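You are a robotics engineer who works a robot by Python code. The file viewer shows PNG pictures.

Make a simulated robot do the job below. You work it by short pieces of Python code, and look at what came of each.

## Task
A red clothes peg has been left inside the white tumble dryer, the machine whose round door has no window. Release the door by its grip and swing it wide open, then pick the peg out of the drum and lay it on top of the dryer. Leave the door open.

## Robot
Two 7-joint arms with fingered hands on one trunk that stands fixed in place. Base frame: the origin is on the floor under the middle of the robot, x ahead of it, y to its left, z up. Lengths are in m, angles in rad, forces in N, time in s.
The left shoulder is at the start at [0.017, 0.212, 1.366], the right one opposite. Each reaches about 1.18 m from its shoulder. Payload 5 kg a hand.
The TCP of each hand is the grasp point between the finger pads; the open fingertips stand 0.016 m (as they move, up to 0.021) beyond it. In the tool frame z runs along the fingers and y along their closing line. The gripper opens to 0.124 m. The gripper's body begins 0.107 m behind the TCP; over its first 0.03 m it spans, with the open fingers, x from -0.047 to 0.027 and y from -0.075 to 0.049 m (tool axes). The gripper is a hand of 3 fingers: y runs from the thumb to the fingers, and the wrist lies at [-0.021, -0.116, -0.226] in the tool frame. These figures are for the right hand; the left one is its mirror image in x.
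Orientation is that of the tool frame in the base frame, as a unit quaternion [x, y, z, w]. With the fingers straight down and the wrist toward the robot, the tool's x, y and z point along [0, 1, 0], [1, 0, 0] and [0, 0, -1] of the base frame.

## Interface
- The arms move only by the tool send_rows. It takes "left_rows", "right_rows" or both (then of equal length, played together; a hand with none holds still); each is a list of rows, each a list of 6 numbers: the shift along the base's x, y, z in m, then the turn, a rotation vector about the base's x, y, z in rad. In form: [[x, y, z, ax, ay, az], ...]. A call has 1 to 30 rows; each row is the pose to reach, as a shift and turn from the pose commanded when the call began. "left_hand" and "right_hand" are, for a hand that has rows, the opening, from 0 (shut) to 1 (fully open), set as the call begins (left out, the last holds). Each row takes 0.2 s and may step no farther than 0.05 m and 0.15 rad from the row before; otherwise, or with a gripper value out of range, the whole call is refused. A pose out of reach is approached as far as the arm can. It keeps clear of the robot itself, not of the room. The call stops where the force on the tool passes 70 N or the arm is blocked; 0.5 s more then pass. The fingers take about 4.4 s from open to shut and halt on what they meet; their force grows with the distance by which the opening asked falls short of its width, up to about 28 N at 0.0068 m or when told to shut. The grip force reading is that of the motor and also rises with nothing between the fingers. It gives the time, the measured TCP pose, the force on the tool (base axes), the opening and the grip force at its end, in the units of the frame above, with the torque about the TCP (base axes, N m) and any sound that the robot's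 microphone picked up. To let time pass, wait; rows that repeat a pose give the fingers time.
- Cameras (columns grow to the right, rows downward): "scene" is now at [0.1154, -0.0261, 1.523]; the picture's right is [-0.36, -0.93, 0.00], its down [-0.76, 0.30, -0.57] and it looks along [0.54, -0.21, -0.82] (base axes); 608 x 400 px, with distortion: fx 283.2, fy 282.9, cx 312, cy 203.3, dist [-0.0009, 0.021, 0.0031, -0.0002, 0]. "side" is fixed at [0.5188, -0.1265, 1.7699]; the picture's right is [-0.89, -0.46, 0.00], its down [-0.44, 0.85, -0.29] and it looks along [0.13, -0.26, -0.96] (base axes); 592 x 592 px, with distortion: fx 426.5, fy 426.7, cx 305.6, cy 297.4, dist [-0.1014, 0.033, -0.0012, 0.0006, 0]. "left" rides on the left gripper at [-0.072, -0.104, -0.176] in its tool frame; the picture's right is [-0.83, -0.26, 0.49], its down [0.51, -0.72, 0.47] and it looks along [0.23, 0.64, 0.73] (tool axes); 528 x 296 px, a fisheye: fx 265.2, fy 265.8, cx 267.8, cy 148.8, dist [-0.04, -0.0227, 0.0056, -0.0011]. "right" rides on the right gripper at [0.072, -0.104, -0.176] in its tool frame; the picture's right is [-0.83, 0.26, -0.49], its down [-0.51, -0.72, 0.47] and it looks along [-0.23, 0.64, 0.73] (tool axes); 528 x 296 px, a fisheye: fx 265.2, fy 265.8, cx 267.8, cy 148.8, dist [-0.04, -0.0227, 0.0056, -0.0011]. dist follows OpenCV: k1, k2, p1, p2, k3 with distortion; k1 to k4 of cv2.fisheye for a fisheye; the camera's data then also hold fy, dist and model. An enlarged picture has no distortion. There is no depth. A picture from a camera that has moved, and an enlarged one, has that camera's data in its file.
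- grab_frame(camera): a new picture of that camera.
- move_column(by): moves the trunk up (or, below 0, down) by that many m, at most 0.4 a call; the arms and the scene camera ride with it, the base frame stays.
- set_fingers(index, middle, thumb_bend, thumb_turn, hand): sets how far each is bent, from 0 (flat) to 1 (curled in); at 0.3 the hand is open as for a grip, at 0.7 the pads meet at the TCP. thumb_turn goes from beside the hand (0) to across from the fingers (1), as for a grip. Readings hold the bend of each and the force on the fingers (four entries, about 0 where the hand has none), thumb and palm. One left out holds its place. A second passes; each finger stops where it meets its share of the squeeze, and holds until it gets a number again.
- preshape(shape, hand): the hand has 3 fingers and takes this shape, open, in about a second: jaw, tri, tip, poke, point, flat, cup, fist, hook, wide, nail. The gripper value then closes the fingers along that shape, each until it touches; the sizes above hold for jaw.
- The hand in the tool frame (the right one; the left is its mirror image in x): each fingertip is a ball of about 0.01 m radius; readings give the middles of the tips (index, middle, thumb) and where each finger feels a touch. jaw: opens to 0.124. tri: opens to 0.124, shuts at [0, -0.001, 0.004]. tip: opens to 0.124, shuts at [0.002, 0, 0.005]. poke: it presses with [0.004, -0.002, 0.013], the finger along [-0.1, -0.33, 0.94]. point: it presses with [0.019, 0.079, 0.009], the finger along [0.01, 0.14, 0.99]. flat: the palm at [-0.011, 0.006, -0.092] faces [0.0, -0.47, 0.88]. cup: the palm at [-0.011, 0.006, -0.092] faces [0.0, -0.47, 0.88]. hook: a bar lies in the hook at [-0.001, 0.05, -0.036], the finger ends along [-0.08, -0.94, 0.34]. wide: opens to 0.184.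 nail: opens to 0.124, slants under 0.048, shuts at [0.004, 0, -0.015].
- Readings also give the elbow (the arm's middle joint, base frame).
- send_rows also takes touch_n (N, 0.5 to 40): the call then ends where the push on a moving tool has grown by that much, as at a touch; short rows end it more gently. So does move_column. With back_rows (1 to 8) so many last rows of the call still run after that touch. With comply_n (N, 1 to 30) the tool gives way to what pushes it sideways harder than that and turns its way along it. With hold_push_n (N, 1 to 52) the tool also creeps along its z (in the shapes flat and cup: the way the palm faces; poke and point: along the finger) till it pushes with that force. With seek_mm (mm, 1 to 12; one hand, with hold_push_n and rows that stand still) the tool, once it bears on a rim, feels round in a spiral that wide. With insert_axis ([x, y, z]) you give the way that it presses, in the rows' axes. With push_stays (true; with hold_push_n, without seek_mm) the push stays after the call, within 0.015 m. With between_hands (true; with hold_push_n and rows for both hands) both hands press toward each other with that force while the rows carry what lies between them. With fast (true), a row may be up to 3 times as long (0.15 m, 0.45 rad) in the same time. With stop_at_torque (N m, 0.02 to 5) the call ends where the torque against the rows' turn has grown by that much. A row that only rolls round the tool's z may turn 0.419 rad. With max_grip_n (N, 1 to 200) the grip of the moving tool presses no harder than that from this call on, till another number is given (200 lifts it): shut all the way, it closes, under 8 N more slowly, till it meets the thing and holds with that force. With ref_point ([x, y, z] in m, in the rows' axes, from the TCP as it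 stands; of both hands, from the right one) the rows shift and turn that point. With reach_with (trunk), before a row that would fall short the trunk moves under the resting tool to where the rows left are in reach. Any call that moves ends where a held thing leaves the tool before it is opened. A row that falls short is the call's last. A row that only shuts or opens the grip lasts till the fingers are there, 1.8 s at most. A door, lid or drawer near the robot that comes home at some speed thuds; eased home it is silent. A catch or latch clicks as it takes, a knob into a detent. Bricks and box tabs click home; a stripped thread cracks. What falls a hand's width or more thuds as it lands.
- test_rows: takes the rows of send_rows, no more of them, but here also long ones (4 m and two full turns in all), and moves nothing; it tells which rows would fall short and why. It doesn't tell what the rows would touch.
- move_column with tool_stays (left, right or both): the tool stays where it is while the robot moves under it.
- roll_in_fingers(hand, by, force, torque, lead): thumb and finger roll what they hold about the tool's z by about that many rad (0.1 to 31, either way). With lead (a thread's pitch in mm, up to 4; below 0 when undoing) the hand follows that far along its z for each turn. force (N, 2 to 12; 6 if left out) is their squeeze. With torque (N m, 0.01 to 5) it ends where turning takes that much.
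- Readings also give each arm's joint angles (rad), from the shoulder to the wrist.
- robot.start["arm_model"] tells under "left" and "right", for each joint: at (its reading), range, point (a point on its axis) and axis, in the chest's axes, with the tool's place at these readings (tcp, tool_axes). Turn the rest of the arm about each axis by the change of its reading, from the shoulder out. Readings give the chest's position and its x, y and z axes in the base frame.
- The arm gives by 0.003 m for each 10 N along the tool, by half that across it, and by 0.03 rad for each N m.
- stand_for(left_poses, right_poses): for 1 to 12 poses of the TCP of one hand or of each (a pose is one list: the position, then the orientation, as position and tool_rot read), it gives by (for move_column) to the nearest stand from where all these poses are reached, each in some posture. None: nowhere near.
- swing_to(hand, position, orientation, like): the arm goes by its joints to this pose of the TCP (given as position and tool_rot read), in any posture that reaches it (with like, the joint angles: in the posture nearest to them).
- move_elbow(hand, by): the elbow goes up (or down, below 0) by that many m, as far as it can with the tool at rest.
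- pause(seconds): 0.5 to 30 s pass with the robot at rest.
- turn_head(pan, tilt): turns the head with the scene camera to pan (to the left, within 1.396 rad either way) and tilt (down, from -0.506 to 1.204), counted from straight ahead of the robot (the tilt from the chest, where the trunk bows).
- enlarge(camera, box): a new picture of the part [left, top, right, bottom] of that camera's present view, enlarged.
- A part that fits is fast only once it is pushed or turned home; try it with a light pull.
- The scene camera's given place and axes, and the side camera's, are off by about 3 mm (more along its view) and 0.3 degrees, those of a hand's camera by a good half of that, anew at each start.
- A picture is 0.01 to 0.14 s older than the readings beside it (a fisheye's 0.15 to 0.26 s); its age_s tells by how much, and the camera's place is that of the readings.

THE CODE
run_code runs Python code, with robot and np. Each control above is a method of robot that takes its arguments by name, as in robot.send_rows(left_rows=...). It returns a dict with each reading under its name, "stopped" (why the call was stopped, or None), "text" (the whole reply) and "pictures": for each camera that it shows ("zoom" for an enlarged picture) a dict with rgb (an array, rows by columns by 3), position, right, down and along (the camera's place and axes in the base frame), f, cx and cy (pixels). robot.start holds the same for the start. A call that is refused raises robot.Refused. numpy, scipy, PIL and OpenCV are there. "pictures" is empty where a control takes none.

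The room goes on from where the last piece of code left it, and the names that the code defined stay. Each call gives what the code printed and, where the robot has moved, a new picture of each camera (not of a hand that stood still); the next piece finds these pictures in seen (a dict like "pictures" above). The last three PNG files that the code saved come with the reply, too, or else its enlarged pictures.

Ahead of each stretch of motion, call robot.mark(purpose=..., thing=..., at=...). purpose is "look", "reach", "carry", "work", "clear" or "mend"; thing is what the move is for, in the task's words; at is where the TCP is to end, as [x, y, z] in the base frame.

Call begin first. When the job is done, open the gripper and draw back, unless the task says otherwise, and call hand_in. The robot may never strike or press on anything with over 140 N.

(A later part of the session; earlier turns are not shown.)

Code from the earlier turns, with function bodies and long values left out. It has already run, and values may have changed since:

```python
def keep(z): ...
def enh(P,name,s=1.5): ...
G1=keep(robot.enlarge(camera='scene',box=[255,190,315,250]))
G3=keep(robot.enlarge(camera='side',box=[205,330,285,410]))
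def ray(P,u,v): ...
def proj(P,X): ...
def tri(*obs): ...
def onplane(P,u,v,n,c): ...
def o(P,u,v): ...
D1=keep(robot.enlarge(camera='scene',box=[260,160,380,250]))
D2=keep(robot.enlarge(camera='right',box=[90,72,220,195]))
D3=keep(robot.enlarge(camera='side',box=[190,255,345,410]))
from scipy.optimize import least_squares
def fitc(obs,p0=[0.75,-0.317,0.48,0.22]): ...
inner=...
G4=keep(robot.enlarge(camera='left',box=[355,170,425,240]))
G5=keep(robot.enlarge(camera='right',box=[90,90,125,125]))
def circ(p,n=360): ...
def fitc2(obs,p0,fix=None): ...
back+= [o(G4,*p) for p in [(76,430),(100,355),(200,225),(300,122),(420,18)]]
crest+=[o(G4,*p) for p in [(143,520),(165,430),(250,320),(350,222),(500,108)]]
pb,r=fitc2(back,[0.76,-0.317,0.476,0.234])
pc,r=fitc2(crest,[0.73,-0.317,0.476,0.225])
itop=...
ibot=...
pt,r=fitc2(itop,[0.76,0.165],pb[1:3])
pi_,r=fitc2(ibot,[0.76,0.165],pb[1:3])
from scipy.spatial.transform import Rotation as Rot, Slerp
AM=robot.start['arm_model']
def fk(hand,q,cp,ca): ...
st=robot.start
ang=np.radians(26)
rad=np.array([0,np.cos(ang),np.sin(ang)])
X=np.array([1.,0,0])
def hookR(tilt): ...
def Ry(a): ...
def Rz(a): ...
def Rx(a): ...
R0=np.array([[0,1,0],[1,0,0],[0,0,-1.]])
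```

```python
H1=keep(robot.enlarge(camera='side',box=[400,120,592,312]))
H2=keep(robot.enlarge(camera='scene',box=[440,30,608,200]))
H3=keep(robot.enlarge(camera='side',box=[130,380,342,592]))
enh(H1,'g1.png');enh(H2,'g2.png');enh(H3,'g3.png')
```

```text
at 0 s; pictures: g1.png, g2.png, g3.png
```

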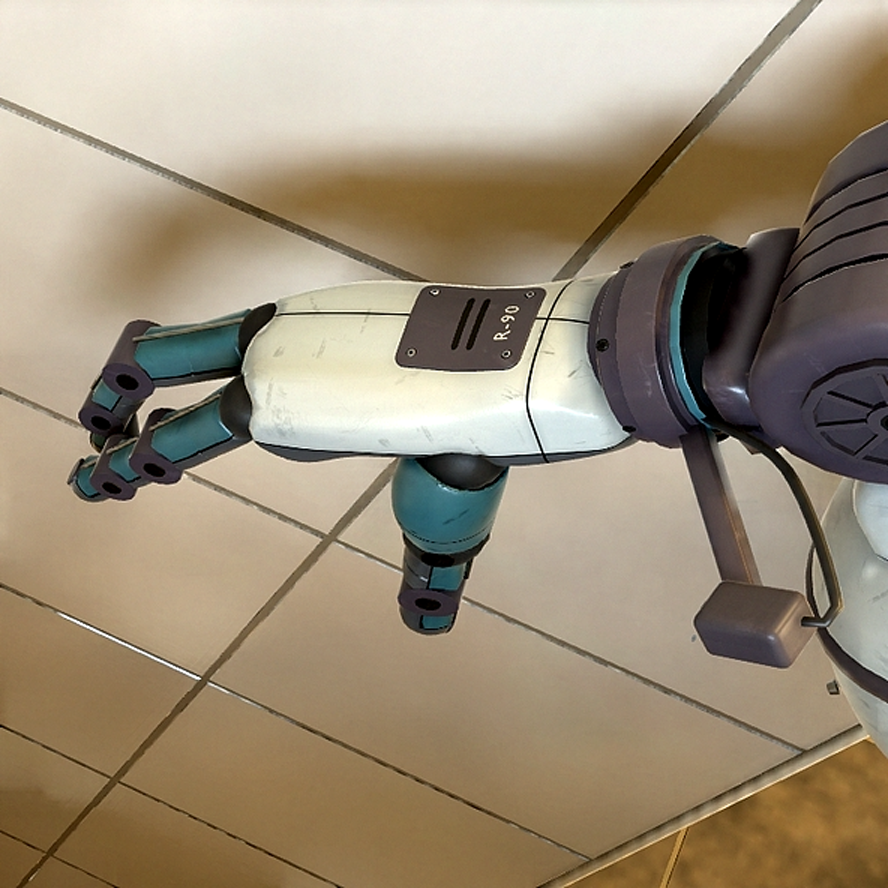

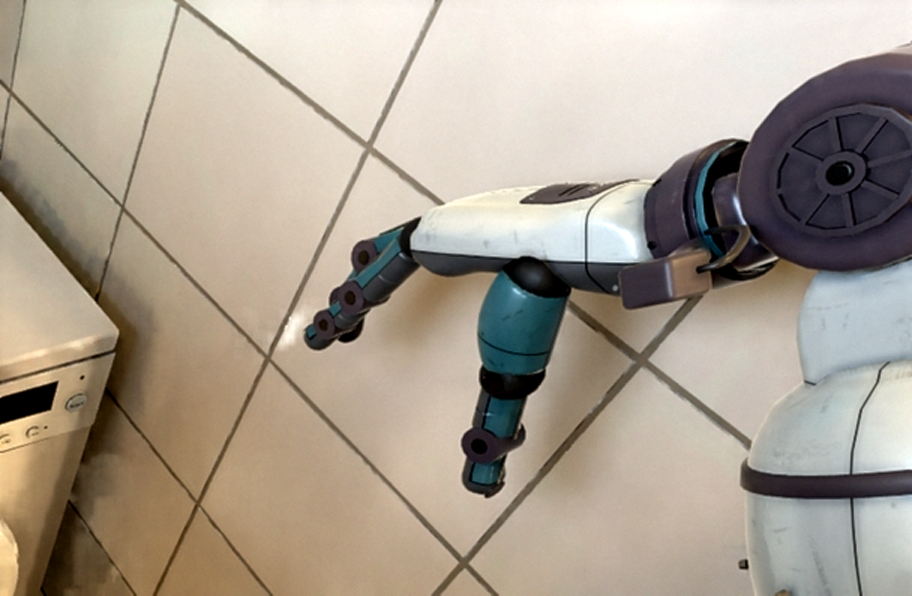

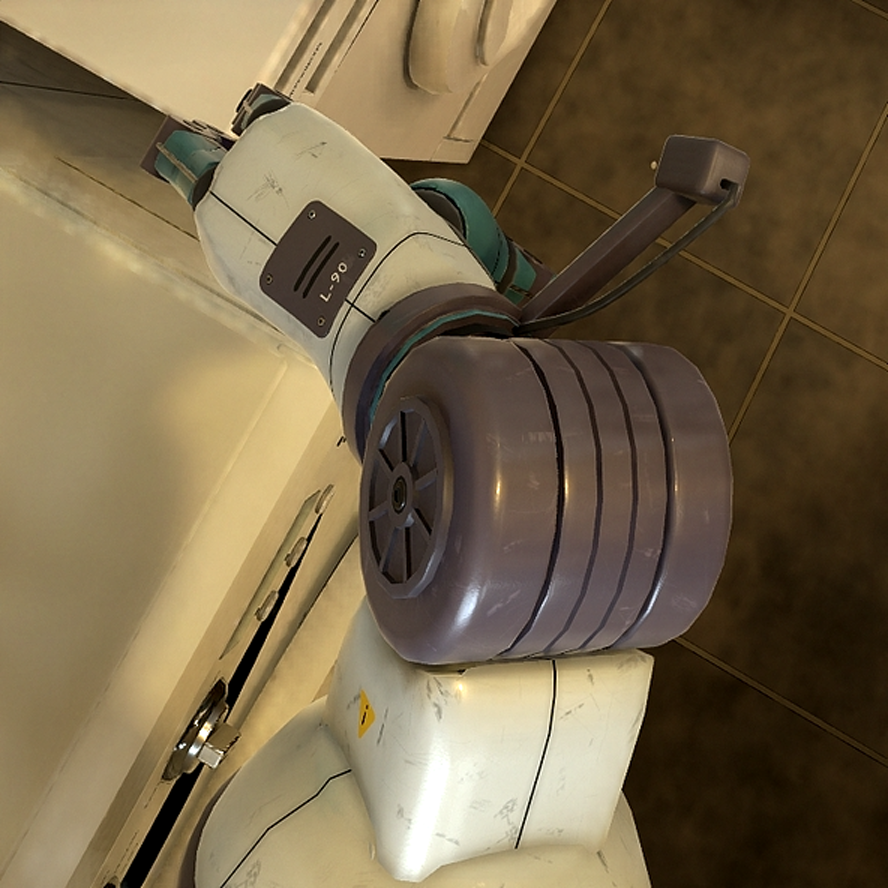

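```python
last=robot.start
cmd={h:(np.array(st[h+'_position'],float),Rot.from_quat(st[h+'_tool_rot']).as_matrix()) for h in('left','right')}
def pose(r,h='right'): return np.array(r[h+'_position'],float),Rot.from_quat(r[h+'_tool_rot']).as_matrix()
def interp(wps,dl=0.04,da=0.12,ease=True,smooth=0):
    ps=np.array([w[0] for w in wps]);Rs=Rot.from_matrix([w[1] for w in wps])
    c=[0]
    for i in range(1,len(wps)):
        c.append(c[-1]+max(np.linalg.norm(ps[i]-ps[i-1])/dl,(Rs[i]*Rs[i-1].inv()).magnitude()/da,1e-6))
    c=np.array(c);n=int(np.ceil(c[-1]))
    w=np.ones(n)
    if ease and n>=2: w=np.r_[0.5,np.ones(n-1),0.5]
    ts=np.cumsum(w)/w.sum()*c[-1];ts[-1]=c[-1]
    sl=Slerp(c,Rs)
    P=np.stack([np.interp(ts,c,ps[:,k]) for k in range(3)],1)
    for _ in range(smooth):
        Q=np.vstack([ps[0],P]);P[:-1]=0.25*Q[:-2]+0.5*Q[1:-1]+0.25*Q[2:]
    return [(P[i],sl(ts[i]).as_matrix()) for i in range(len(ts))]
def torows(path,base):
    return [[*map(float,p-base[0]),*map(float,Rot.from_matrix(R@base[1].T).as_rotvec())] for p,R in path]
def ik(hand,q,p,R,cp,ca,it=30):
    q=np.array(q,float);rg=np.array(AM[hand]['range'])
    for _ in range(it):
        pp,T,pts,axs=fk(hand,q,cp,ca)
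        e=np.r_[p-pp,Rot.from_matrix(R@T.T).as_rotvec()]
        if np.linalg.norm(e)<1e-4:break
        J=np.vstack([np.cross(axs,pp-pts).T,axs.T])
        dq=J.T@np.linalg.solve(J@J.T+1e-4*np.eye(6),e)
        q=np.clip(q+dq*min(1,0.3/np.abs(dq).max()),rg[:,0],rg[:,1])
    return q,np.linalg.norm(e),pts
def sim(path,r,hand='right',every=2):
    q=r[hand+'_joint angles']
    for i,(p,R) in enumerate(path):
        q,e,pts=ik(hand,q,p,R,r['chest position'],r['chest axes'])
        if i%every==0 or i==len(path)-1: print(i,np.round(p,3),'q',np.round(q,2),'e%.3f'%e,'elb',np.round(pts[3],2),'wr',np.round(pts[5],2))
def show(r,h='right'):
    print('t',r['time'],'stopped',r['stopped'])
    for k in r:
        if k.startswith(h) or k.startswith('chest') or k.startswith('trunk') or 'sound' in k: print(' ',k,r[k])
def go(path,hand='right',**kw):
    global last
    r=robot.send_rows(**{hand+'_rows':torows(path,cmd[hand])},**kw);last=r
    pm=pose(r,hand)
    cmd[hand]=path[-1] if (r['stopped'] is None and np.linalg.norm(pm[0]-path[-1][0])<0.006 and not any(k in kw for k in('comply_n','hold_push_n'))) else pm
    return r
Rh=hookR(10)
path=interp([cmd['right'],(np.array([0.60,-0.24,0.83]),Rh)],smooth=0)
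print(len(path));sim(path,last)
print(robot.test_rows(right_rows=torows(path,cmd['right']))['text'])
```

```text
21
0 [ 0.426 -0.542  1.079] q [-0.07  0.72  0.75  2.25  1.   -1.62  0.07] e0.000 elb [-0.04 -0.55  1.03] wr [ 0.31 -0.57  1.3 ]
2 [ 0.444 -0.511  1.053] q [-0.05  0.59  0.72  2.26  0.94 -1.54  0.19] e0.000 elb [-0.04 -0.5   0.98] wr [ 0.3  -0.55  1.26]
4 [ 0.462 -0.48   1.028] q [-0.03  0.43  0.7   2.28  0.87 -1.45  0.3 ] e0.000 elb [-0.05 -0.43  0.94] wr [ 0.29 -0.53  1.21]
6 [ 0.48  -0.449  1.002] q [-0.03  0.27  0.67  2.28  0.79 -1.34  0.38] e0.000 elb [-0.05 -0.36  0.91] wr [ 0.29 -0.51  1.16]
8 [ 0.498 -0.418  0.977] q [-0.02  0.09  0.65  2.27  0.72 -1.21  0.45] e0.000 elb [-0.05 -0.28  0.89] wr [ 0.29 -0.47  1.11]
10 [ 0.515 -0.387  0.951] q [-0.01 -0.09  0.63  2.24  0.67 -1.07  0.5 ] e0.000 elb [-0.05 -0.19  0.89] wr [ 0.29 -0.43  1.06]
12 [ 0.533 -0.356  0.926] q [-0.   -0.26  0.62  2.2   0.64 -0.9   0.53] e0.000 elb [-0.04 -0.11  0.9 ] wr [ 0.29 -0.38  1.01]
14 [ 0.551 -0.325  0.9  ] q [-0.   -0.4   0.6   2.12  0.65 -0.71  0.56] e0.000 elb [-0.03 -0.04  0.92] wr [ 0.3  -0.33  0.96]
16 [ 0.569 -0.294  0.875] q [-0.06 -0.4   0.46  2.03  0.57 -0.43  0.82] e0.004 elb [-0.06 -0.04  0.92] wr [ 0.32 -0.27  0.91]
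18 [ 0.587 -0.263  0.849] q [-0.06 -0.4   0.38  1.91  0.35 -0.19  1.17] e0.044 elb [-0.06 -0.04  0.92] wr [ 0.34 -0.23  0.87]
20 [ 0.6  -0.24  0.83] q [-0.02 -0.4   0.38  1.82  0.14 -0.06  1.44] e0.132 elb [-0.04 -0.04  0.92] wr [ 0.36 -0.22  0.84]
right hand would fall short: row 17, 20, 21 (row 17: the arm would meet the robot's body; short by 0.008 m and 0.035 rad; another posture of the arm reaches the last pose; with reach_with the robot looks for a place from which the rows are in reach)
right fingertips at the last pose, as now bent (base frame): [[0.617, -0.306, 0.807], [0.619, -0.295, 0.784], [0.591, -0.175, 0.861]]
at 0 s; pictures: scene, side
```

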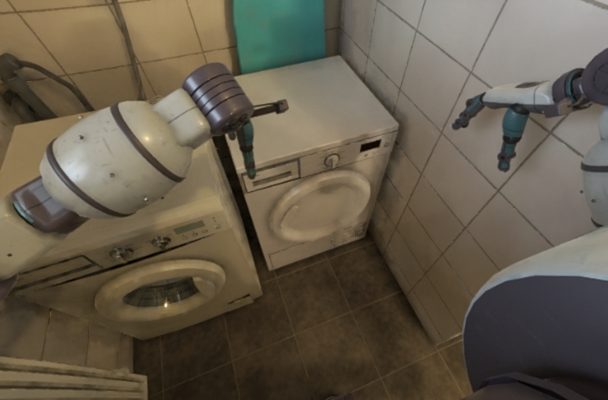

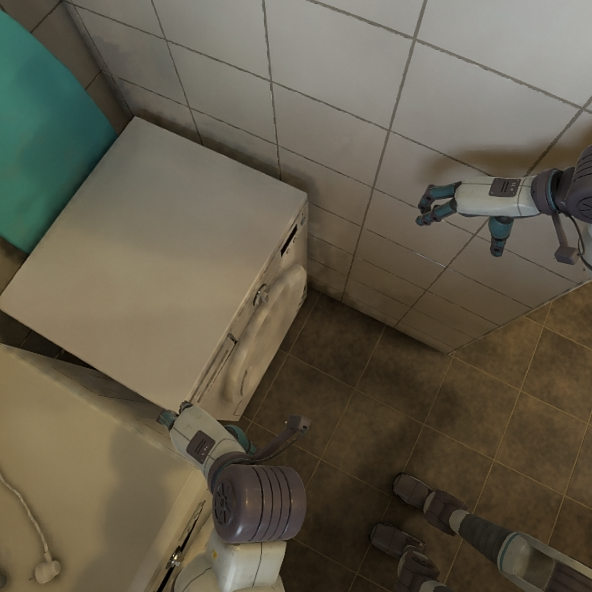

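```python
def ik_elb(hand,q,p,R,cp,ca,elb,it=120):
    q=np.array(q,float);rg=np.array(AM[hand]['range'])
    for _ in range(it):
        pp,T,pts,axs=fk(hand,q,cp,ca)
        e=np.r_[p-pp,Rot.from_matrix(R@T.T).as_rotvec()]
        J=np.vstack([np.cross(axs,pp-pts).T,axs.T])
        Jp=J.T@np.linalg.inv(J@J.T+1e-5*np.eye(6))
        Je=np.zeros((3,7));Je[:,:3]=np.cross(axs[:3],pts[3]-pts[:3]).T
        dq=Jp@e+(np.eye(7)-Jp@J)@(Je.T@(np.array(elb)-pts[3]))*(4 if _<it-8 else 0)
        q=np.clip(q+dq*min(1,0.3/max(1e-9,np.abs(dq).max())),rg[:,0],rg[:,1])
    return q,np.linalg.norm(e),pts
HG=np.array([0.75,-0.55,0])
def door(p,R,th,thR=None):
    return HG+Rz(th)@(np.array(p)-HG),Rz(th if thR is None else thR)@R
ph=np.array([0.755,-0.14,0.55])
for h in (0.2,0.3):
  for th in (0,20,40,50):
    p,R=door(ph,Rh,th)
    q,e,pts=ik_elb('right',[0.2,0.3,0.6,1.8,0.5,-0.8,0.6],p+[0,0,h],R,st['chest position'],st['chest axes'],[0.1,-0.45,0.8])
    print(h,th,np.round(p,2),np.round(q,2),'%.3f'%e,np.round(pts[3],2),np.round(pts[5],2))
for tgt in ([0.66,-0.22,0.76],[0.66,-0.22,0.80],[0.66,-0.22,0.85]):
    path=interp([cmd['right'],(np.array(tgt),Rh)])
    h=tgt[2]-0.55
    path2=path+[door(ph+[0,0,h],Rh,th) for th in (0,10,20,30,40,50)]
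    print(len(path),robot.test_rows(right_rows=torows(path2,cmd['right']))['text'])
```

```text
0.2 0 [ 0.76 -0.14  0.55] [ 0.47  0.25 -0.82  1.23  2.04  1.05  0.63] 0.000 [ 0.18 -0.3   0.92] [ 0.51 -0.06  0.76]
0.2 20 [ 0.61 -0.16  0.55] [ 0.19  0.53 -0.78  1.6   1.91  0.78  0.68] 0.000 [ 0.05 -0.43  0.94] [ 0.36 -0.17  0.76]
0.2 40 [ 0.49 -0.23  0.55] [-0.27  0.38 -0.11  1.71  2.86 -0.18 -0.6 ] 0.000 [-0.14 -0.39  0.95] [ 0.26 -0.33  0.76]
0.2 50 [ 0.44 -0.28  0.55] [-0.34  0.52 -0.06  1.68  2.65 -0.4  -0.31] 0.000 [-0.16 -0.45  0.99] [ 0.22 -0.42  0.76]
0.3 0 [ 0.76 -0.14  0.55] [ 0.35 -0.4   0.56  1.6  -0.3  -0.01  1.55] 0.397 [ 0.12 -0.04  0.93] [ 0.51 -0.25  0.88]
0.3 20 [ 0.61 -0.16  0.55] [-0.08  0.15 -0.21  1.86 -0.9  -0.38  3.  ] 0.003 [-0.07 -0.28  0.9 ] [ 0.36 -0.17  0.86]
0.3 40 [ 0.49 -0.23  0.55] [-0.34  0.47 -0.08  1.97  1.01 -0.03  1.33] 0.000 [-0.16 -0.42  0.97] [ 0.26 -0.33  0.86]
0.3 50 [ 0.44 -0.28  0.55] [-0.41  0.36  0.2   1.94  1.9  -0.48  0.4 ] 0.000 [-0.2  -0.38  0.98] [ 0.22 -0.42  0.86]
21 right hand would fall short: row 17, 19, 20, 21, 22, 23, 24 (row 17: the arm would meet the robot's body; short by 0.026 m and 0.122 rad; another posture of the arm reaches the last pose; with reach_with the robot looks for a place from which the rows are in reach)
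right fingertips at the last pose, as now bent (base frame): [[0.501, -0.312, 0.737], [0.494, -0.305, 0.714], [0.384, -0.249, 0.791]]
21 right hand would fall short: row 17, 20, 21, 22, 23, 24 (row 17: the arm would meet the robot's body; short by 0.011 m and 0.052 rad; another posture of the arm reaches the last pose; with reach_with the robot looks for a place from which the rows are in reach)
right fingertips at the last pose, as now bent (base frame): [[0.501, -0.312, 0.777], [0.494, -0.305, 0.754], [0.384, -0.249, 0.831]]
21 right hand would fall short: row 17, 20, 21, 22, 23 (row 17: the arm would meet the robot's body; short by 0.007 m and 0.035 rad; another posture of the arm reaches the last pose; with reach_with the robot looks for a place from which the rows are in reach)
right fingertips at the last pose, as now bent (base frame): [[0.501, -0.312, 0.827], [0.494, -0.305, 0.804], [0.384, -0.249, 0.881]]
at 0 s; pictures: scene, side
```

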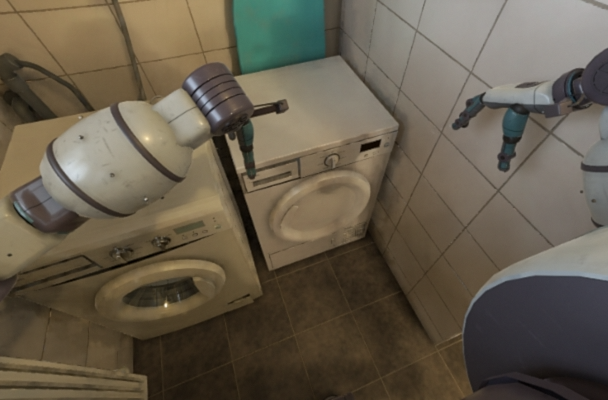

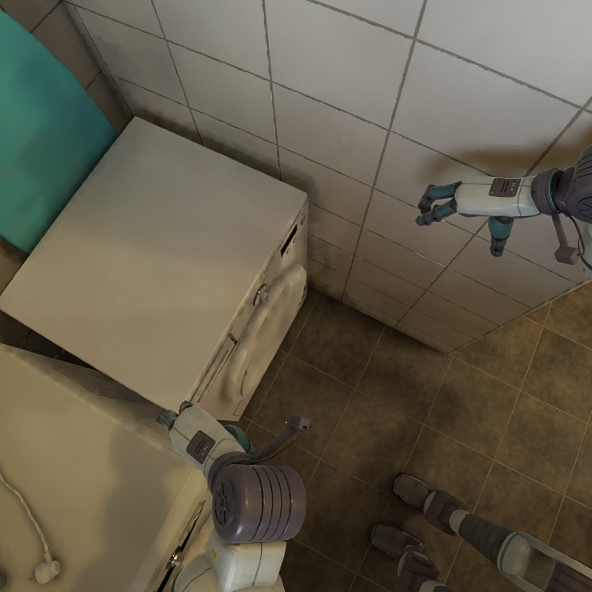

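```python
cp,ca=st['chest position'],st['chest axes']
h=0.22
ppre=np.array([0.65,-0.22,0.53+h])
qpre,e,pts=ik_elb('right',[0.47,0.25,-0.82,1.23,2.04,1.05,0.63],ppre,Rh,cp,ca,[0.1,-0.5,0.95])
print(qpre,e,pts[3],pts[5])
q0=np.array(st['right_joint angles'])
for t in np.linspace(0,1,11):
    p,T,pts,axs=fk('right',q0+(qpre-q0)*t,cp,ca)
    print(round(t,1),np.round(p,3),'tips',np.round(p+T@[0,0.08,0],3),'elb',np.round(pts[3],2),'wr',np.round(pts[5],2))
q=qpre
for th,thR in ((0,0),(10,8),(20,15),(30,22),(40,29),(50,36)):
    p,R=door(ph,Rh,th,thR)
    q,e,pts=ik_elb('right',q,p+[0,0,h],R,cp,ca,[0.1,-0.55,1.0])
    print(h,th,np.round(p,2),np.round(q,2),'%.3f'%e,np.round(pts[3],2),np.round(pts[5],2))
```

```text
[ 0.4142  0.5453 -1.0398  1.5069  2.1717  1.2359  0.7453] 4.243527321129935e-16 [ 0.1336 -0.4332  0.9561] [ 0.4079 -0.1433  0.7636]
0.0 [ 0.424 -0.55   1.083] tips [ 0.504 -0.55   1.083] elb [-0.04 -0.56  1.04] wr [ 0.31 -0.57  1.31]
0.1 [ 0.501 -0.47   1.061] tips [ 0.579 -0.466  1.074] elb [-0.02 -0.54  1.02] wr [ 0.36 -0.55  1.25]
0.2 [ 0.561 -0.391  1.053] tips [ 0.638 -0.39   1.076] elb [-0.   -0.53  1.01] wr [ 0.4  -0.53  1.19]
0.3 [ 0.609 -0.322  1.052] tips [ 0.683 -0.331  1.08 ] elb [ 0.01 -0.52  1.  ] wr [ 0.43 -0.49  1.13]
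0.4 [ 0.648 -0.27   1.049] tips [ 0.72  -0.291  1.075] elb [ 0.03 -0.51  0.99] wr [ 0.46 -0.44  1.07]
0.5 [ 0.68  -0.235  1.034] tips [ 0.75  -0.269  1.051] elb [ 0.05 -0.5   0.98] wr [ 0.48 -0.39  1.02]
0.6 [ 0.705 -0.213  1.002] tips [ 0.77  -0.259  1.006] elb [ 0.07 -0.48  0.97] wr [ 0.48 -0.33  0.96]
0.7 [ 0.718 -0.203  0.951] tips [ 0.775 -0.257  0.94 ] elb [ 0.08 -0.47  0.97] wr [ 0.48 -0.28  0.91]
0.8 [ 0.714 -0.2    0.885] tips [ 0.76  -0.261  0.861] elb [ 0.1  -0.46  0.96] wr [ 0.46 -0.22  0.86]
0.9 [ 0.692 -0.206  0.814] tips [ 0.722 -0.272  0.782] elb [ 0.12 -0.44  0.96] wr [ 0.44 -0.18  0.81]
1.0 [ 0.65 -0.22  0.75] tips [ 0.664 -0.291  0.715] elb [ 0.13 -0.43  0.96] wr [ 0.41 -0.14  0.76]
0.22 0 [ 0.76 -0.14  0.55] [ 0.63  0.37 -1.13  1.29  2.27  1.24  0.71] 0.000 [ 0.23 -0.36  0.96] [ 0.51 -0.06  0.78]
0.22 10 [ 0.68 -0.15  0.55] [ 0.53  0.52 -1.16  1.5   2.21  1.19  0.71] 0.000 [ 0.18 -0.42  0.96] [ 0.43 -0.1   0.78]
0.22 20 [ 0.61 -0.16  0.55] [ 0.45  0.66 -1.19  1.65  2.14  1.13  0.76] 0.000 [ 0.14 -0.48  0.98] [ 0.36 -0.15  0.78]
0.22 30 [ 0.55 -0.19  0.55] [ 0.37  0.8  -1.22  1.75  2.03  1.07  0.85] 0.000 [ 0.1  -0.53  1.02] [ 0.3  -0.21  0.78]
0.22 40 [ 0.49 -0.23  0.55] [ 0.31  0.95 -1.26  1.8   1.88  1.    1.01] 0.000 [ 0.07 -0.58  1.06] [ 0.24 -0.28  0.78]
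0.22 50 [ 0.44 -0.28  0.55] [ 0.28  1.09 -1.31  1.8   1.69  0.96  1.22] 0.000 [ 0.05 -0.62  1.11] [ 0.2  -0.36  0.78]
at 0 s; pictures: none, as the robot has not moved
```

```python
for ppre in ([0.55,-0.22,0.75],[0.52,-0.25,0.75]):
    ppre=np.array(ppre)
    qpre,e,pts=ik_elb('right',[0.47,0.25,-0.82,1.23,2.04,1.05,0.63],ppre,Rh,cp,ca,[0.05,-0.5,0.95])
    print(qpre,e,pts[3],pts[5])
    jp=[]
    for i,t in enumerate(np.linspace(0,1,21)):
        p,T,pts,axs=fk('right',q0+(qpre-q0)*t,cp,ca)
        if i: jp.append((p,Rot.from_matrix(T).as_matrix()))
        if i%2==0:print(round(t,1),np.round(p,3),'tips',np.round(p+T@[0,0.08,0],3),'elb',np.round(pts[3],2),'wr',np.round(pts[5],2),'cam',np.round(p+T@[.072,-.104,-.176],2))
    path2=jp+[door(ph+[0,0,h],Rh,th,0.72*th) for th in (0,10,20,30,40,50)]
    print(len(jp),robot.test_rows(right_rows=torows(path2,cmd['right']))['text'])
```

```text
[ 0.2558  0.6094 -1.0361  1.6688  2.0856  1.3255  0.7555] 5.305019826108765e-16 [ 0.0666 -0.46    0.958 ] [ 0.3079 -0.1433  0.7636]
0.0 [ 0.424 -0.55   1.083] tips [ 0.504 -0.55   1.083] elb [-0.04 -0.56  1.04] wr [ 0.31 -0.57  1.31] cam [ 0.32 -0.48  1.26]
0.1 [ 0.497 -0.468  1.061] tips [ 0.576 -0.463  1.074] elb [-0.03 -0.55  1.03] wr [ 0.35 -0.55  1.25] cam [ 0.36 -0.45  1.23]
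0.2 [ 0.552 -0.385  1.051] tips [ 0.628 -0.383  1.075] elb [-0.02 -0.54  1.02] wr [ 0.39 -0.52  1.2 ] cam [ 0.4  -0.41  1.2 ]
0.3 [ 0.592 -0.313  1.049] tips [ 0.666 -0.32   1.078] elb [-0.   -0.53  1.01] wr [ 0.42 -0.48  1.14] cam [ 0.43 -0.38  1.17]
0.4 [ 0.621 -0.259  1.045] tips [ 0.694 -0.278  1.074] elb [ 0.01 -0.52  1.  ] wr [ 0.44 -0.43  1.08] cam [ 0.45 -0.35  1.14]
0.5 [ 0.643 -0.223  1.032] tips [ 0.713 -0.256  1.052] elb [ 0.02 -0.51  0.99] wr [ 0.44 -0.38  1.02] cam [ 0.46 -0.32  1.1 ]
0.6 [ 0.657 -0.204  1.001] tips [ 0.723 -0.249  1.008] elb [ 0.03 -0.5   0.98] wr [ 0.44 -0.32  0.96] cam [ 0.47 -0.29  1.06]
0.7 [ 0.659 -0.196  0.951] tips [ 0.717 -0.251  0.943] elb [ 0.04 -0.49  0.97] wr [ 0.42 -0.27  0.9 ] cam [ 0.46 -0.26  1.  ]
0.8 [ 0.643 -0.197  0.886] tips [ 0.689 -0.259  0.864] elb [ 0.05 -0.48  0.97] wr [ 0.39 -0.22  0.85] cam [ 0.44 -0.24  0.95]
0.9 [ 0.607 -0.205  0.815] tips [ 0.638 -0.272  0.784] elb [ 0.06 -0.47  0.96] wr [ 0.35 -0.18  0.81] cam [ 0.41 -0.21  0.89]
1.0 [ 0.55 -0.22  0.75] tips [ 0.564 -0.291  0.715] elb [ 0.07 -0.46  0.96] wr [ 0.31 -0.14  0.76] cam [ 0.36 -0.19  0.85]
20 every row is in reach
right fingertips at the last pose, as now bent (base frame): [[0.492, -0.326, 0.747], [0.487, -0.317, 0.724], [0.394, -0.236, 0.801]]
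[ 0.2075  0.6771 -1.0356  1.7152  2.0732  1.335   0.7981] 2.5646383904455463e-16 [ 0.0464 -0.4872  0.9738] [ 0.2779 -0.1733  0.7636]
0.0 [ 0.424 -0.55   1.083] tips [ 0.504 -0.55   1.083] elb [-0.04 -0.56  1.04] wr [ 0.31 -0.57  1.31] cam [ 0.32 -0.48  1.26]
0.1 [ 0.496 -0.468  1.062] tips [ 0.575 -0.463  1.075] elb [-0.03 -0.55  1.03] wr [ 0.35 -0.55  1.26] cam [ 0.36 -0.44  1.23]
0.2 [ 0.549 -0.384  1.052] tips [ 0.625 -0.382  1.076] elb [-0.02 -0.54  1.02] wr [ 0.39 -0.52  1.2 ] cam [ 0.39 -0.41  1.2 ]
0.3 [ 0.586 -0.312  1.049] tips [ 0.66  -0.318  1.078] elb [-0.01 -0.54  1.01] wr [ 0.41 -0.48  1.14] cam [ 0.42 -0.38  1.17]
0.4 [ 0.612 -0.259  1.045] tips [ 0.685 -0.277  1.073] elb [ 0.   -0.53  1.01] wr [ 0.43 -0.43  1.08] cam [ 0.44 -0.35  1.14]
0.5 [ 0.631 -0.225  1.031] tips [ 0.702 -0.256  1.051] elb [ 0.01 -0.52  1.  ] wr [ 0.43 -0.38  1.02] cam [ 0.45 -0.32  1.1 ]
0.6 [ 0.642 -0.208  1.   ] tips [ 0.708 -0.252  1.007] elb [ 0.02 -0.51  0.99] wr [ 0.42 -0.33  0.96] cam [ 0.45 -0.3   1.06]
0.7 [ 0.641 -0.205  0.95 ] tips [ 0.699 -0.259  0.942] elb [ 0.03 -0.51  0.99] wr [ 0.4  -0.29  0.91] cam [ 0.44 -0.27  1.  ]
0.8 [ 0.622 -0.213  0.885] tips [ 0.668 -0.274  0.864] elb [ 0.03 -0.5   0.98] wr [ 0.37 -0.24  0.85] cam [ 0.42 -0.25  0.95]
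0.9 [ 0.582 -0.228  0.815] tips [ 0.613 -0.295  0.783] elb [ 0.04 -0.49  0.98] wr [ 0.33 -0.2   0.81] cam [ 0.38 -0.23  0.89]
1.0 [ 0.52 -0.25  0.75] tips [ 0.534 -0.321  0.715] elb [ 0.05 -0.49  0.97] wr [ 0.28 -0.17  0.76] cam [ 0.33 -0.22  0.85]
20 every row is in reach
right fingertips at the last pose, as now bent (base frame): [[0.492, -0.326, 0.747], [0.487, -0.317, 0.724], [0.394, -0.236, 0.801]]
at 0 s; pictures: scene, side
```

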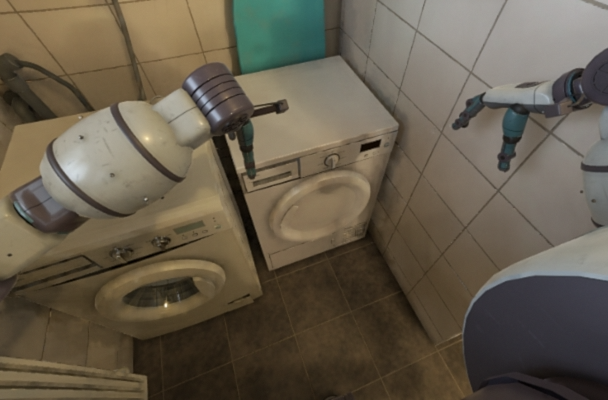

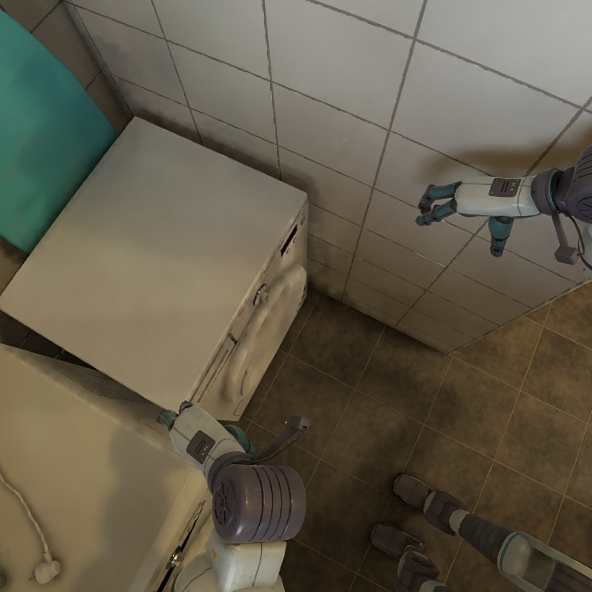

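```python
ppre=np.array([0.56,-0.22,0.75])
qpre,e,pts=ik_elb('right',[0.47,0.25,-0.82,1.23,2.04,1.05,0.63],ppre,Rh,cp,ca,[0.05,-0.5,0.95])
def jpath(qa,qb,start,end,cp,ca,n=20,hand='right'):
    w=np.r_[0.5,np.ones(n-2),0.5];ts=np.cumsum(w)/w.sum()
    pa,Ta,_,_=fk(hand,qa,cp,ca);pb_,Tb,_,_=fk(hand,qb,cp,ca)
    out=[]
    for t in ts:
        p,T,_,_=fk(hand,np.array(qa)+(np.array(qb)-qa)*t,cp,ca)
        out.append((p+(1-t)*(start[0]-pa)+t*(end[0]-pb_),Rot.from_matrix(T).as_matrix()))
    out[-1]=end
    return out
def steps(path,base):
    P=[base]+path
    return max(np.linalg.norm(P[i+1][0]-P[i][0]) for i in range(len(path))),max(Rot.from_matrix(P[i+1][1]@P[i][1].T).magnitude() for i in range(len(path)))
jp=jpath(q0,qpre,cmd['right'],(ppre,Rh),cp,ca,n=26)
print(steps(jp,cmd['right']))
t=robot.test_rows(right_rows=torows(jp+[door(ph+[0,0,h],Rh,th,0.72*th) for th in (0,20,35,50)],cmd['right']))['text'];print(t)
if t.startswith('every'):
    robot.mark(purpose='reach',thing='grip of the dryer door',at=[0.75,-0.15,0.55])
    r=robot.preshape(shape='hook',hand='right');show(r)
    r=go(jp);show(r)
```

```text
(np.float64(0.04530451635625103), 0.12185961235237759)
every row is in reach
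right fingertips at the last pose, as now bent (base frame): [[0.492, -0.326, 0.747], [0.487, -0.317, 0.724], [0.394, -0.236, 0.801]]
t 1.6 stopped None
  right_position [0.4219, -0.5502, 1.085]
  right_tool_rot [0.707, 0.707, -0.001, 0.0]
  right_force [-0.3, 0.7, -0.2]
  right_wrist_torque [-0.02, -0.02, -0.04]
  right_width 0.04
  right_finger_force 0.1
  right_shape hook
  right_bend [0.58, 0.5, 0.34, 0.15]
  right_finger forces [0.1, 0.1, 0.0, 0.0, 0.0, 0.1]
  right_fingertips [[0.0117, 0.0434, -0.0189], [-0.0162, 0.0479, -0.0116], [0.0625, 0.0601, -0.0511]]
  right_joint angles [-0.073, 0.75, 0.75, 2.243, 1.007, -1.634, 0.035]
  right_elbow [-0.0403, -0.5539, 1.0351]
  trunk travel left (down, up) [-0.549, 0.015]
  chest position [-0.0023, 0.0003, 1.3689]
  chest axes [[0.9838, 0.0, -0.179], [0.0, 1.0, 0.0], [0.179, 0.0, 0.9838]]
t 2.8 stopped stopped in row 1 (right hand): the arm was blocked; the commanded pose is now the measured one
  right_position [0.4223, -0.5438, 1.0833]
  right_tool_rot [0.707, 0.708, 0.0, -0.005]
  right_force [0.3, 0.0, 0.9]
  right_wrist_torque [0.05, -0.01, 0.0]
  right_width 0.04
  right_finger_force 0.0
  right_shape hook
  right_bend [0.59, 0.52, 0.78, 0.13]
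  right_finger forces [0.1, 0.0, 0.1, 0.0, 0.0, 0.0]
  right_fingertips [[0.0123, 0.042, -0.0199], [-0.0147, 0.0464, -0.0119], [0.062, 0.0594, -0.0513]]
  right_joint angles [-0.197, 0.841, 0.761, 2.243, 1.068, -1.52, 0.108]
  right_elbow [-0.0675, -0.586, 1.0778]
  right joints allow a turn about the tool's z of [2.269, -2.618]
  trunk travel left (down, up) [-0.549, 0.015]
  chest position [-0.0036, 0.0019, 1.3705]
  chest axes [[0.9839, -0.0004, -0.1785], [0.0, 1.0, -0.0022], [0.1785, 0.0022, 0.9839]]
at 3 s; hardest press of base, trunk or arm so far: 45 N; pictures: scene, right, side
```

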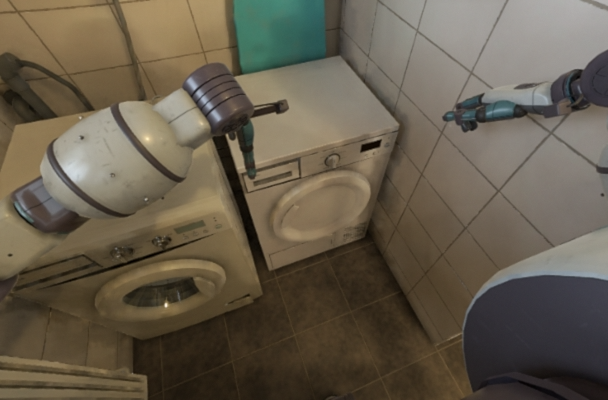

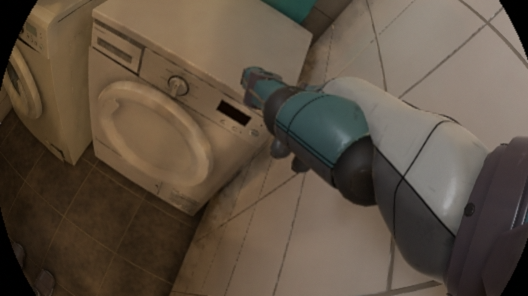

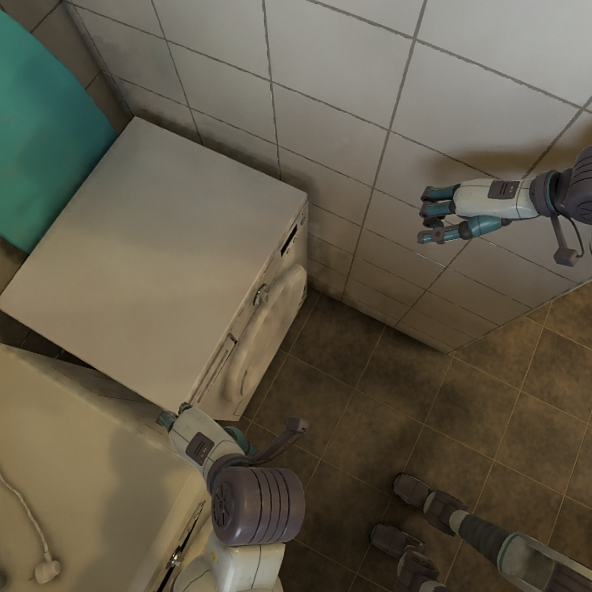

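```python
print(r['text'])
q0=np.array(r['right_joint angles']);cp,ca=r['chest position'],r['chest axes']
def swingcheck(qa,qb,cp,ca,tip=[0,0.06,0],pr=True,hand='right'):
    pa=fk(hand,qa,cp,ca)[0];pb_=fk(hand,qb,cp,ca)[0];u=(pb_-pa)/np.linalg.norm(pb_-pa);dev=0;zmin=9
    for t in np.linspace(0,1,11):
        p,T,pts,axs=fk(hand,np.array(qa)+(np.array(qb)-qa)*t,cp,ca)
        s_=np.clip((p-pa)@u,0,np.linalg.norm(pb_-pa))
        dev=max(dev,np.linalg.norm(p-pa-u*s_));zmin=min(zmin,p[2])
        if pr:print(round(t,1),np.round(p,3),'tips',np.round(p+T@tip,3),'elb',np.round(pts[3],3),'fore',np.round((pts[4]+pts[5])/2,3),'wr',np.round(pts[5],2))
    print('dev',dev,'sink',min(pa[2],pb_[2])-zmin)
for ppre,elb in (([0.58,-0.22,0.80],[0.05,-0.4,0.9]),([0.56,-0.24,0.83],[0.05,-0.45,0.9]),([0.58,-0.22,0.85],[0.05,-0.45,0.9])):
    qpre,e,pts=ik_elb('right',[0.47,0.25,-0.82,1.23,2.04,1.05,0.63],np.array(ppre),Rh,cp,ca,elb)
    print(ppre,qpre,e);swingcheck(q0,qpre,cp,ca)
```

```text
time: 2.8
left_position: [0.6403, -0.048, 1.0354]
left_tool_rot: [0.707, 0.707, 0.0, 0.001]
left_force: [0.4, 0.4, -0.1]
left_wrist_torque: [0.02, -0.01, -0.01]
left_width: 0.1235
left_finger_force: 0.0
left_shape: jaw
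left_bend: [0.3, 0.3, 0.3, 0.97]
left_finger forces: [0.0, 0.0, 0.0, 0.0, 0.0, 0.1]
left_fingertips: [[-0.0087, 0.0712, 0.0036], [0.0158, 0.0707, 0.005], [0.0002, -0.0724, 0.0023]]
left_joint angles: [1.227, 0.442, -1.208, 1.965, 0.532, -1.679, 1.253]
left_elbow: [0.4093, 0.3863, 1.1555]
right_position: [0.4223, -0.5438, 1.0833]
right_tool_rot: [0.707, 0.708, 0.0, -0.005]
right_force: [0.3, 0.0, 0.9]
right_wrist_torque: [0.05, -0.01, 0.0]
right_width: 0.04
right_finger_force: 0.0
right_shape: hook
right_bend: [0.59, 0.52, 0.78, 0.13]
right_finger forces: [0.1, 0.0, 0.1, 0.0, 0.0, 0.0]
right_fingertips: [[0.0123, 0.042, -0.0199], [-0.0147, 0.0464, -0.0119], [0.062, 0.0594, -0.0513]]
right_joint angles: [-0.197, 0.841, 0.761, 2.243, 1.068, -1.52, 0.108]
right_elbow: [-0.0675, -0.586, 1.0778]
right joints allow a turn about the tool's z of: [2.269, -2.618]
the right forearm leant on something, up to 55 N
trunk travel left (down, up): [-0.549, 0.015]
chest position: [-0.0036, 0.0019, 1.3705]
chest axes: [[0.9839, -0.0004, -0.1785], [0.0, 1.0, -0.0022], [0.1785, 0.0022, 0.9839]]
head pan, tilt: [-0.368, 0.958]
hardest press of base, trunk or arm so far: 45 N
stops so far: 1
stopped in row 1 (right hand): the arm was blocked; the commanded pose is now the measured one
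[0.58, -0.22, 0.8] [ 0.1125  0.501  -0.7206  1.7545  2.0297  1.1371  0.5434] 6.800927771776785e-16
0.0 [ 0.422 -0.545  1.084] tips [ 0.482 -0.545  1.084] elb [-0.07  -0.584  1.079] fore [ 0.183 -0.584  1.227] wr [ 0.31 -0.57  1.31]
0.1 [ 0.478 -0.476  1.058] tips [ 0.537 -0.474  1.066] elb [-0.063 -0.57   1.061] fore [ 0.204 -0.571  1.182] wr [ 0.34 -0.56  1.25]
0.2 [ 0.523 -0.41   1.045] tips [ 0.581 -0.41   1.061] elb [-0.056 -0.556  1.043] fore [ 0.223 -0.551  1.136] wr [ 0.36 -0.53  1.19]
0.3 [ 0.56  -0.353  1.04 ] tips [ 0.616 -0.36   1.061] elb [-0.048 -0.541  1.026] fore [ 0.238 -0.526  1.091] wr [ 0.38 -0.5   1.14]
0.4 [ 0.59  -0.31   1.038] tips [ 0.643 -0.327  1.059] elb [-0.04  -0.525  1.01 ] fore [ 0.25  -0.494  1.046] wr [ 0.39 -0.47  1.08]
0.5 [ 0.614 -0.281  1.029] tips [ 0.665 -0.308  1.047] elb [-0.031 -0.509  0.995] fore [ 0.258 -0.458  1.004] wr [ 0.4  -0.42  1.02]
0.6 [ 0.632 -0.264  1.008] tips [ 0.678 -0.301  1.018] elb [-0.022 -0.492  0.981] fore [ 0.261 -0.418  0.965] wr [ 0.4  -0.37  0.97]
0.7 [ 0.64  -0.253  0.972] tips [ 0.68  -0.297  0.972] elb [-0.013 -0.474  0.968] fore [ 0.26  -0.375  0.929] wr [ 0.4  -0.32  0.93]
0.8 [ 0.636 -0.244  0.922] tips [ 0.668 -0.293  0.911] elb [-0.004 -0.456  0.956] fore [ 0.254 -0.331  0.897] wr [ 0.39 -0.26  0.88]
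0.9 [ 0.617 -0.233  0.862] tips [ 0.639 -0.285  0.842] elb [ 0.005 -0.438  0.946] fore [ 0.244 -0.286  0.869] wr [ 0.37 -0.2   0.85]
1.0 [ 0.58 -0.22  0.8 ] tips [ 0.59  -0.273  0.774] elb [ 0.014 -0.42   0.936] fore [ 0.229 -0.242  0.844] wr [ 0.34 -0.14  0.81]
dev 0.16676474012116765 sink 1.1102230246251565e-16
[0.56, -0.24, 0.83] [ 0.1033  0.6019 -0.7571  1.8657  2.09    1.2046  0.5364] 7.269558028994984e-16
0.0 [ 0.422 -0.545  1.084] tips [ 0.482 -0.545  1.084] elb [-0.07  -0.584  1.079] fore [ 0.183 -0.584  1.227] wr [ 0.31 -0.57  1.31]
0.1 [ 0.479 -0.47   1.063] tips [ 0.538 -0.467  1.072] elb [-0.062 -0.573  1.064] fore [ 0.205 -0.569  1.186] wr [ 0.34 -0.55  1.26]
0.2 [ 0.522 -0.398  1.055] tips [ 0.58  -0.396  1.073] elb [-0.054 -0.563  1.05 ] fore [ 0.223 -0.548  1.144] wr [ 0.36 -0.53  1.2 ]
0.3 [ 0.556 -0.337  1.058] tips [ 0.611 -0.342  1.08 ] elb [-0.046 -0.551  1.036] fore [ 0.238 -0.522  1.103] wr [ 0.38 -0.49  1.15]
0.4 [ 0.582 -0.292  1.062] tips [ 0.635 -0.306  1.085] elb [-0.038 -0.539  1.023] fore [ 0.249 -0.492  1.063] wr [ 0.39 -0.46  1.1 ]
0.5 [ 0.603 -0.264  1.059] tips [ 0.654 -0.289  1.079] elb [-0.03  -0.527  1.01 ] fore [ 0.256 -0.459  1.024] wr [ 0.4  -0.41  1.05]
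0.6 [ 0.619 -0.25   1.043] tips [ 0.666 -0.286  1.054] elb [-0.021 -0.514  0.998] fore [ 0.257 -0.422  0.988] wr [ 0.4  -0.37  1.  ]
0.7 [ 0.626 -0.246  1.009] tips [ 0.667 -0.289  1.01 ] elb [-0.013 -0.501  0.987] fore [ 0.254 -0.384  0.955] wr [ 0.39 -0.31  0.95]
0.8 [ 0.621 -0.244  0.958] tips [ 0.654 -0.293  0.948] elb [-0.005 -0.488  0.977] fore [ 0.246 -0.345  0.924] wr [ 0.37 -0.26  0.91]
0.9 [ 0.6   -0.243  0.896] tips [ 0.623 -0.295  0.876] elb [ 0.003 -0.474  0.967] fore [ 0.233 -0.306  0.896] wr [ 0.35 -0.21  0.88]
1.0 [ 0.56 -0.24  0.83] tips [ 0.57  -0.293  0.804] elb [ 0.011 -0.461  0.959] fore [ 0.215 -0.269  0.872] wr [ 0.32 -0.16  0.84]
dev 0.18739258577246712 sink 0.0
[0.58, -0.22, 0.85] [ 0.1425  0.566  -0.7559  1.8795  2.1179  1.2166  0.4667] 2.9310844338503747e-16
0.0 [ 0.422 -0.545  1.084] tips [ 0.482 -0.545  1.084] elb [-0.07  -0.584  1.079] fore [ 0.183 -0.584  1.227] wr [ 0.31 -0.57  1.31]
0.1 [ 0.479 -0.469  1.064] tips [ 0.538 -0.465  1.074] elb [-0.062 -0.572  1.063] fore [ 0.205 -0.568  1.186] wr [ 0.34 -0.55  1.26]
0.2 [ 0.524 -0.395  1.059] tips [ 0.581 -0.393  1.078] elb [-0.053 -0.56   1.047] fore [ 0.224 -0.546  1.144] wr [ 0.36 -0.52  1.2 ]
0.3 [ 0.558 -0.333  1.065] tips [ 0.613 -0.338  1.089] elb [-0.043 -0.547  1.032] fore [ 0.24  -0.519  1.104] wr [ 0.38 -0.49  1.15]
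0.4 [ 0.585 -0.287  1.073] tips [ 0.638 -0.302  1.098] elb [-0.034 -0.534  1.017] fore [ 0.253 -0.488  1.064] wr [ 0.39 -0.45  1.1 ]
0.5 [ 0.608 -0.259  1.074] tips [ 0.658 -0.285  1.095] elb [-0.024 -0.52   1.004] fore [ 0.261 -0.452  1.027] wr [ 0.4  -0.41  1.05]
0.6 [ 0.625 -0.245  1.06 ] tips [ 0.671 -0.28   1.074] elb [-0.014 -0.506  0.991] fore [ 0.265 -0.414  0.992] wr [ 0.4  -0.36  1.01]
0.7 [ 0.635 -0.238  1.028] tips [ 0.676 -0.282  1.031] elb [-0.004 -0.491  0.979] fore [ 0.265 -0.373  0.96 ] wr [ 0.4  -0.3   0.97]
0.8 [ 0.633 -0.234  0.979] tips [ 0.666 -0.283  0.97 ] elb [ 0.006 -0.476  0.969] fore [ 0.259 -0.332  0.931] wr [ 0.38 -0.25  0.93]
0.9 [ 0.616 -0.228  0.917] tips [ 0.639 -0.28   0.897] elb [ 0.017 -0.461  0.959] fore [ 0.249 -0.29   0.905] wr [ 0.36 -0.2   0.89]
1.0 [ 0.58 -0.22  0.85] tips [ 0.59  -0.273  0.824] elb [ 0.027 -0.447  0.95 ] fore [ 0.234 -0.251  0.882] wr [ 0.34 -0.14  0.86]
dev 0.18260922131955937 sink -1.1102230246251565e-16
at 3 s; hardest press of base, trunk or arm so far: 45 N; pictures: none, as the robot has not moved
```

```python
ppre=np.array([0.58,-0.22,0.80])
qpre,e,pts=ik_elb('right',[0.47,0.25,-0.82,1.23,2.04,1.05,0.63],ppre,Rh,cp,ca,[0.05,-0.4,0.9])
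robot.mark(purpose='reach',thing='grip of the dryer door',at=[0.75,-0.13,0.56])
r=robot.swing_to(hand='right',position=list(map(float,ppre)),orientation=list(map(float,Rot.from_matrix(Rh).as_quat())),like=list(map(float,qpre)))
last=r;print(r['text']);cmd['right']=(ppre,Rh) if r['stopped'] is None else pose(r)
```

```text
time: 7.6
left_position: [0.6389, -0.0513, 1.0362]
left_tool_rot: [0.707, 0.707, 0.001, 0.001]
left_force: [-0.3, 0.4, 1.4]
left_wrist_torque: [0.03, -0.05, 0.0]
left_width: 0.1235
left_finger_force: 0.0
left_shape: jaw
left_bend: [0.3, 0.3, 0.3, 0.97]
left_finger forces: [0.0, 0.1, 0.0, 0.0, 0.0, 0.0]
left_fingertips: [[-0.0087, 0.0712, 0.0036], [0.0158, 0.0707, 0.005], [0.0002, -0.0724, 0.0023]]
left_joint angles: [1.227, 0.442, -1.208, 1.965, 0.534, -1.679, 1.253]
left_elbow: [0.4093, 0.3863, 1.1555]
right_position: [0.5802, -0.2203, 0.7995]
right_tool_rot: [0.673, -0.098, 0.7, -0.219]
right_force: [-0.2, 0.0, 1.3]
right_wrist_torque: [-0.02, -0.01, 0.03]
right_width: 0.04
right_finger_force: 0.0
right_shape: hook
right_bend: [0.59, 0.52, 0.78, 0.13]
right_finger forces: [0.0, 0.1, 0.0, 0.0, 0.0, 0.1]
right_fingertips: [[0.0123, 0.042, -0.0199], [-0.0147, 0.0464, -0.0119], [0.062, 0.0594, -0.0513]]
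right_joint angles: [0.086, 0.475, -0.677, 1.758, 2.009, 1.105, 0.52]
right_elbow: [0.0041, -0.4086, 0.9293]
the right forearm leant on something, up to 20 N
trunk travel left (down, up): [-0.549, 0.015]
chest position: [-0.0027, -0.0001, 1.3704]
chest axes: [[0.9841, 0.0, -0.1775], [0.0, 1.0, 0.0], [0.1775, 0.0, 0.9841]]
head pan, tilt: [-0.368, 0.958]
hardest press of base, trunk or arm so far: 45 N
stops so far: 1
at 8 s; hardest press of base, trunk or arm so far: 45 N; pictures: scene, right, side
```

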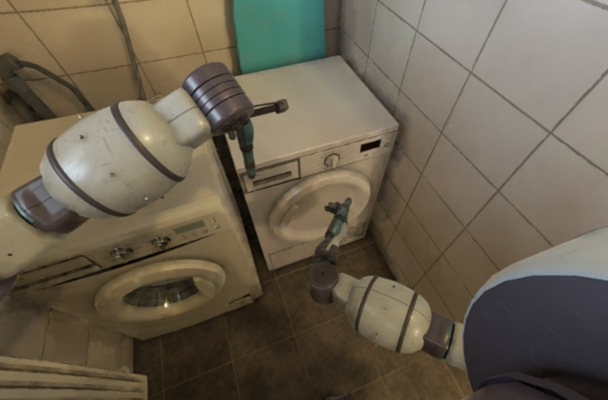

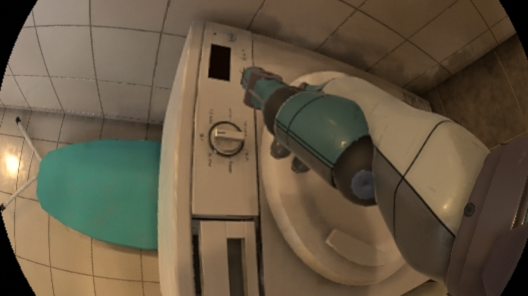

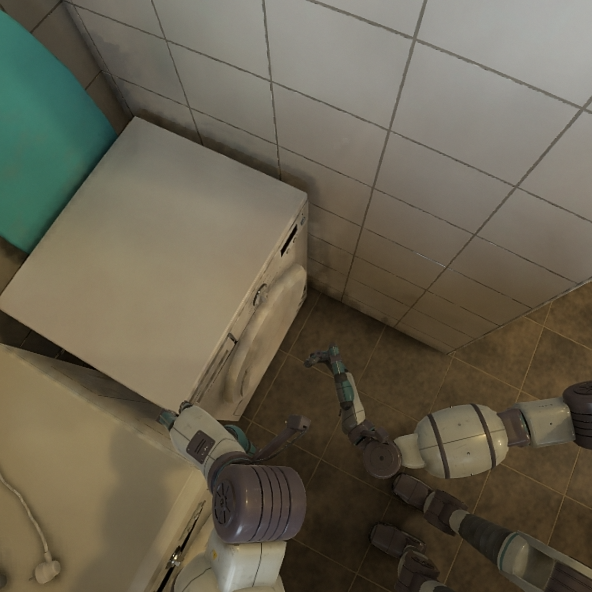

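```python
E1=keep(robot.enlarge(camera='right',box=[270,190,430,296]))
E1w=keep(robot.enlarge(camera='right',box=[160,0,460,296]))
P1=seen['right']
r=robot.move_column(by=-0.25,tool_stays='left');last=r;print(r['text']);cmd['right']=pose(r);cmd['left']=pose(r,'left')
enh(E1,'g1.png');enh(E1w,'g2.png')
```

```text
time: 11.8
left_position: [0.6401, -0.0505, 1.0367]
left_tool_rot: [0.707, 0.707, 0.001, 0.001]
left_force: [-0.1, 0.8, 0.0]
left_wrist_torque: [0.0, 0.02, -0.03]
left_width: 0.1235
left_finger_force: 0.0
left_shape: jaw
left_bend: [0.3, 0.3, 0.3, 0.97]
left_finger forces: [0.0, 0.1, 0.0, 0.1, 0.0, 0.1]
left_fingertips: [[-0.0087, 0.0712, 0.0036], [0.0158, 0.0707, 0.005], [0.0002, -0.0724, 0.0023]]
left_joint angles: [2.04, 0.393, -1.058, 2.117, 0.979, -2.019, 1.393]
left_elbow: [0.5463, 0.3663, 1.0624]
right_position: [0.5801, -0.2201, 0.5507]
right_tool_rot: [0.674, -0.096, 0.699, -0.218]
right_force: [-0.5, 1.5, 0.1]
right_wrist_torque: [0.04, 0.01, -0.04]
right_width: 0.04
right_finger_force: 0.0
right_shape: hook
right_bend: [0.59, 0.52, 0.78, 0.13]
right_finger forces: [0.0, 0.0, 0.0, 0.0, 0.0, 0.0]
right_fingertips: [[0.0123, 0.042, -0.0199], [-0.0147, 0.0464, -0.0119], [0.062, 0.0594, -0.0513]]
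right_joint angles: [0.176, 0.152, -0.272, 1.883, 1.726, 0.724, 0.401]
right_elbow: [-0.0743, -0.2737, 0.6643]
trunk travel left (down, up): [-0.299, 0.265]
chest position: [0.0793, 0.0013, 1.1202]
chest axes: [[0.8188, 0.0, -0.5741], [0.0, 1.0, -0.0001], [0.5741, 0.0001, 0.8188]]
head pan, tilt: [-0.368, 0.958]
hardest press of base, trunk or arm so far: 45 N
stops so far: 1
at 12 s; hardest press of base, trunk or arm so far: 45 N; pictures: scene, right, side, g1.png, g2.png
```

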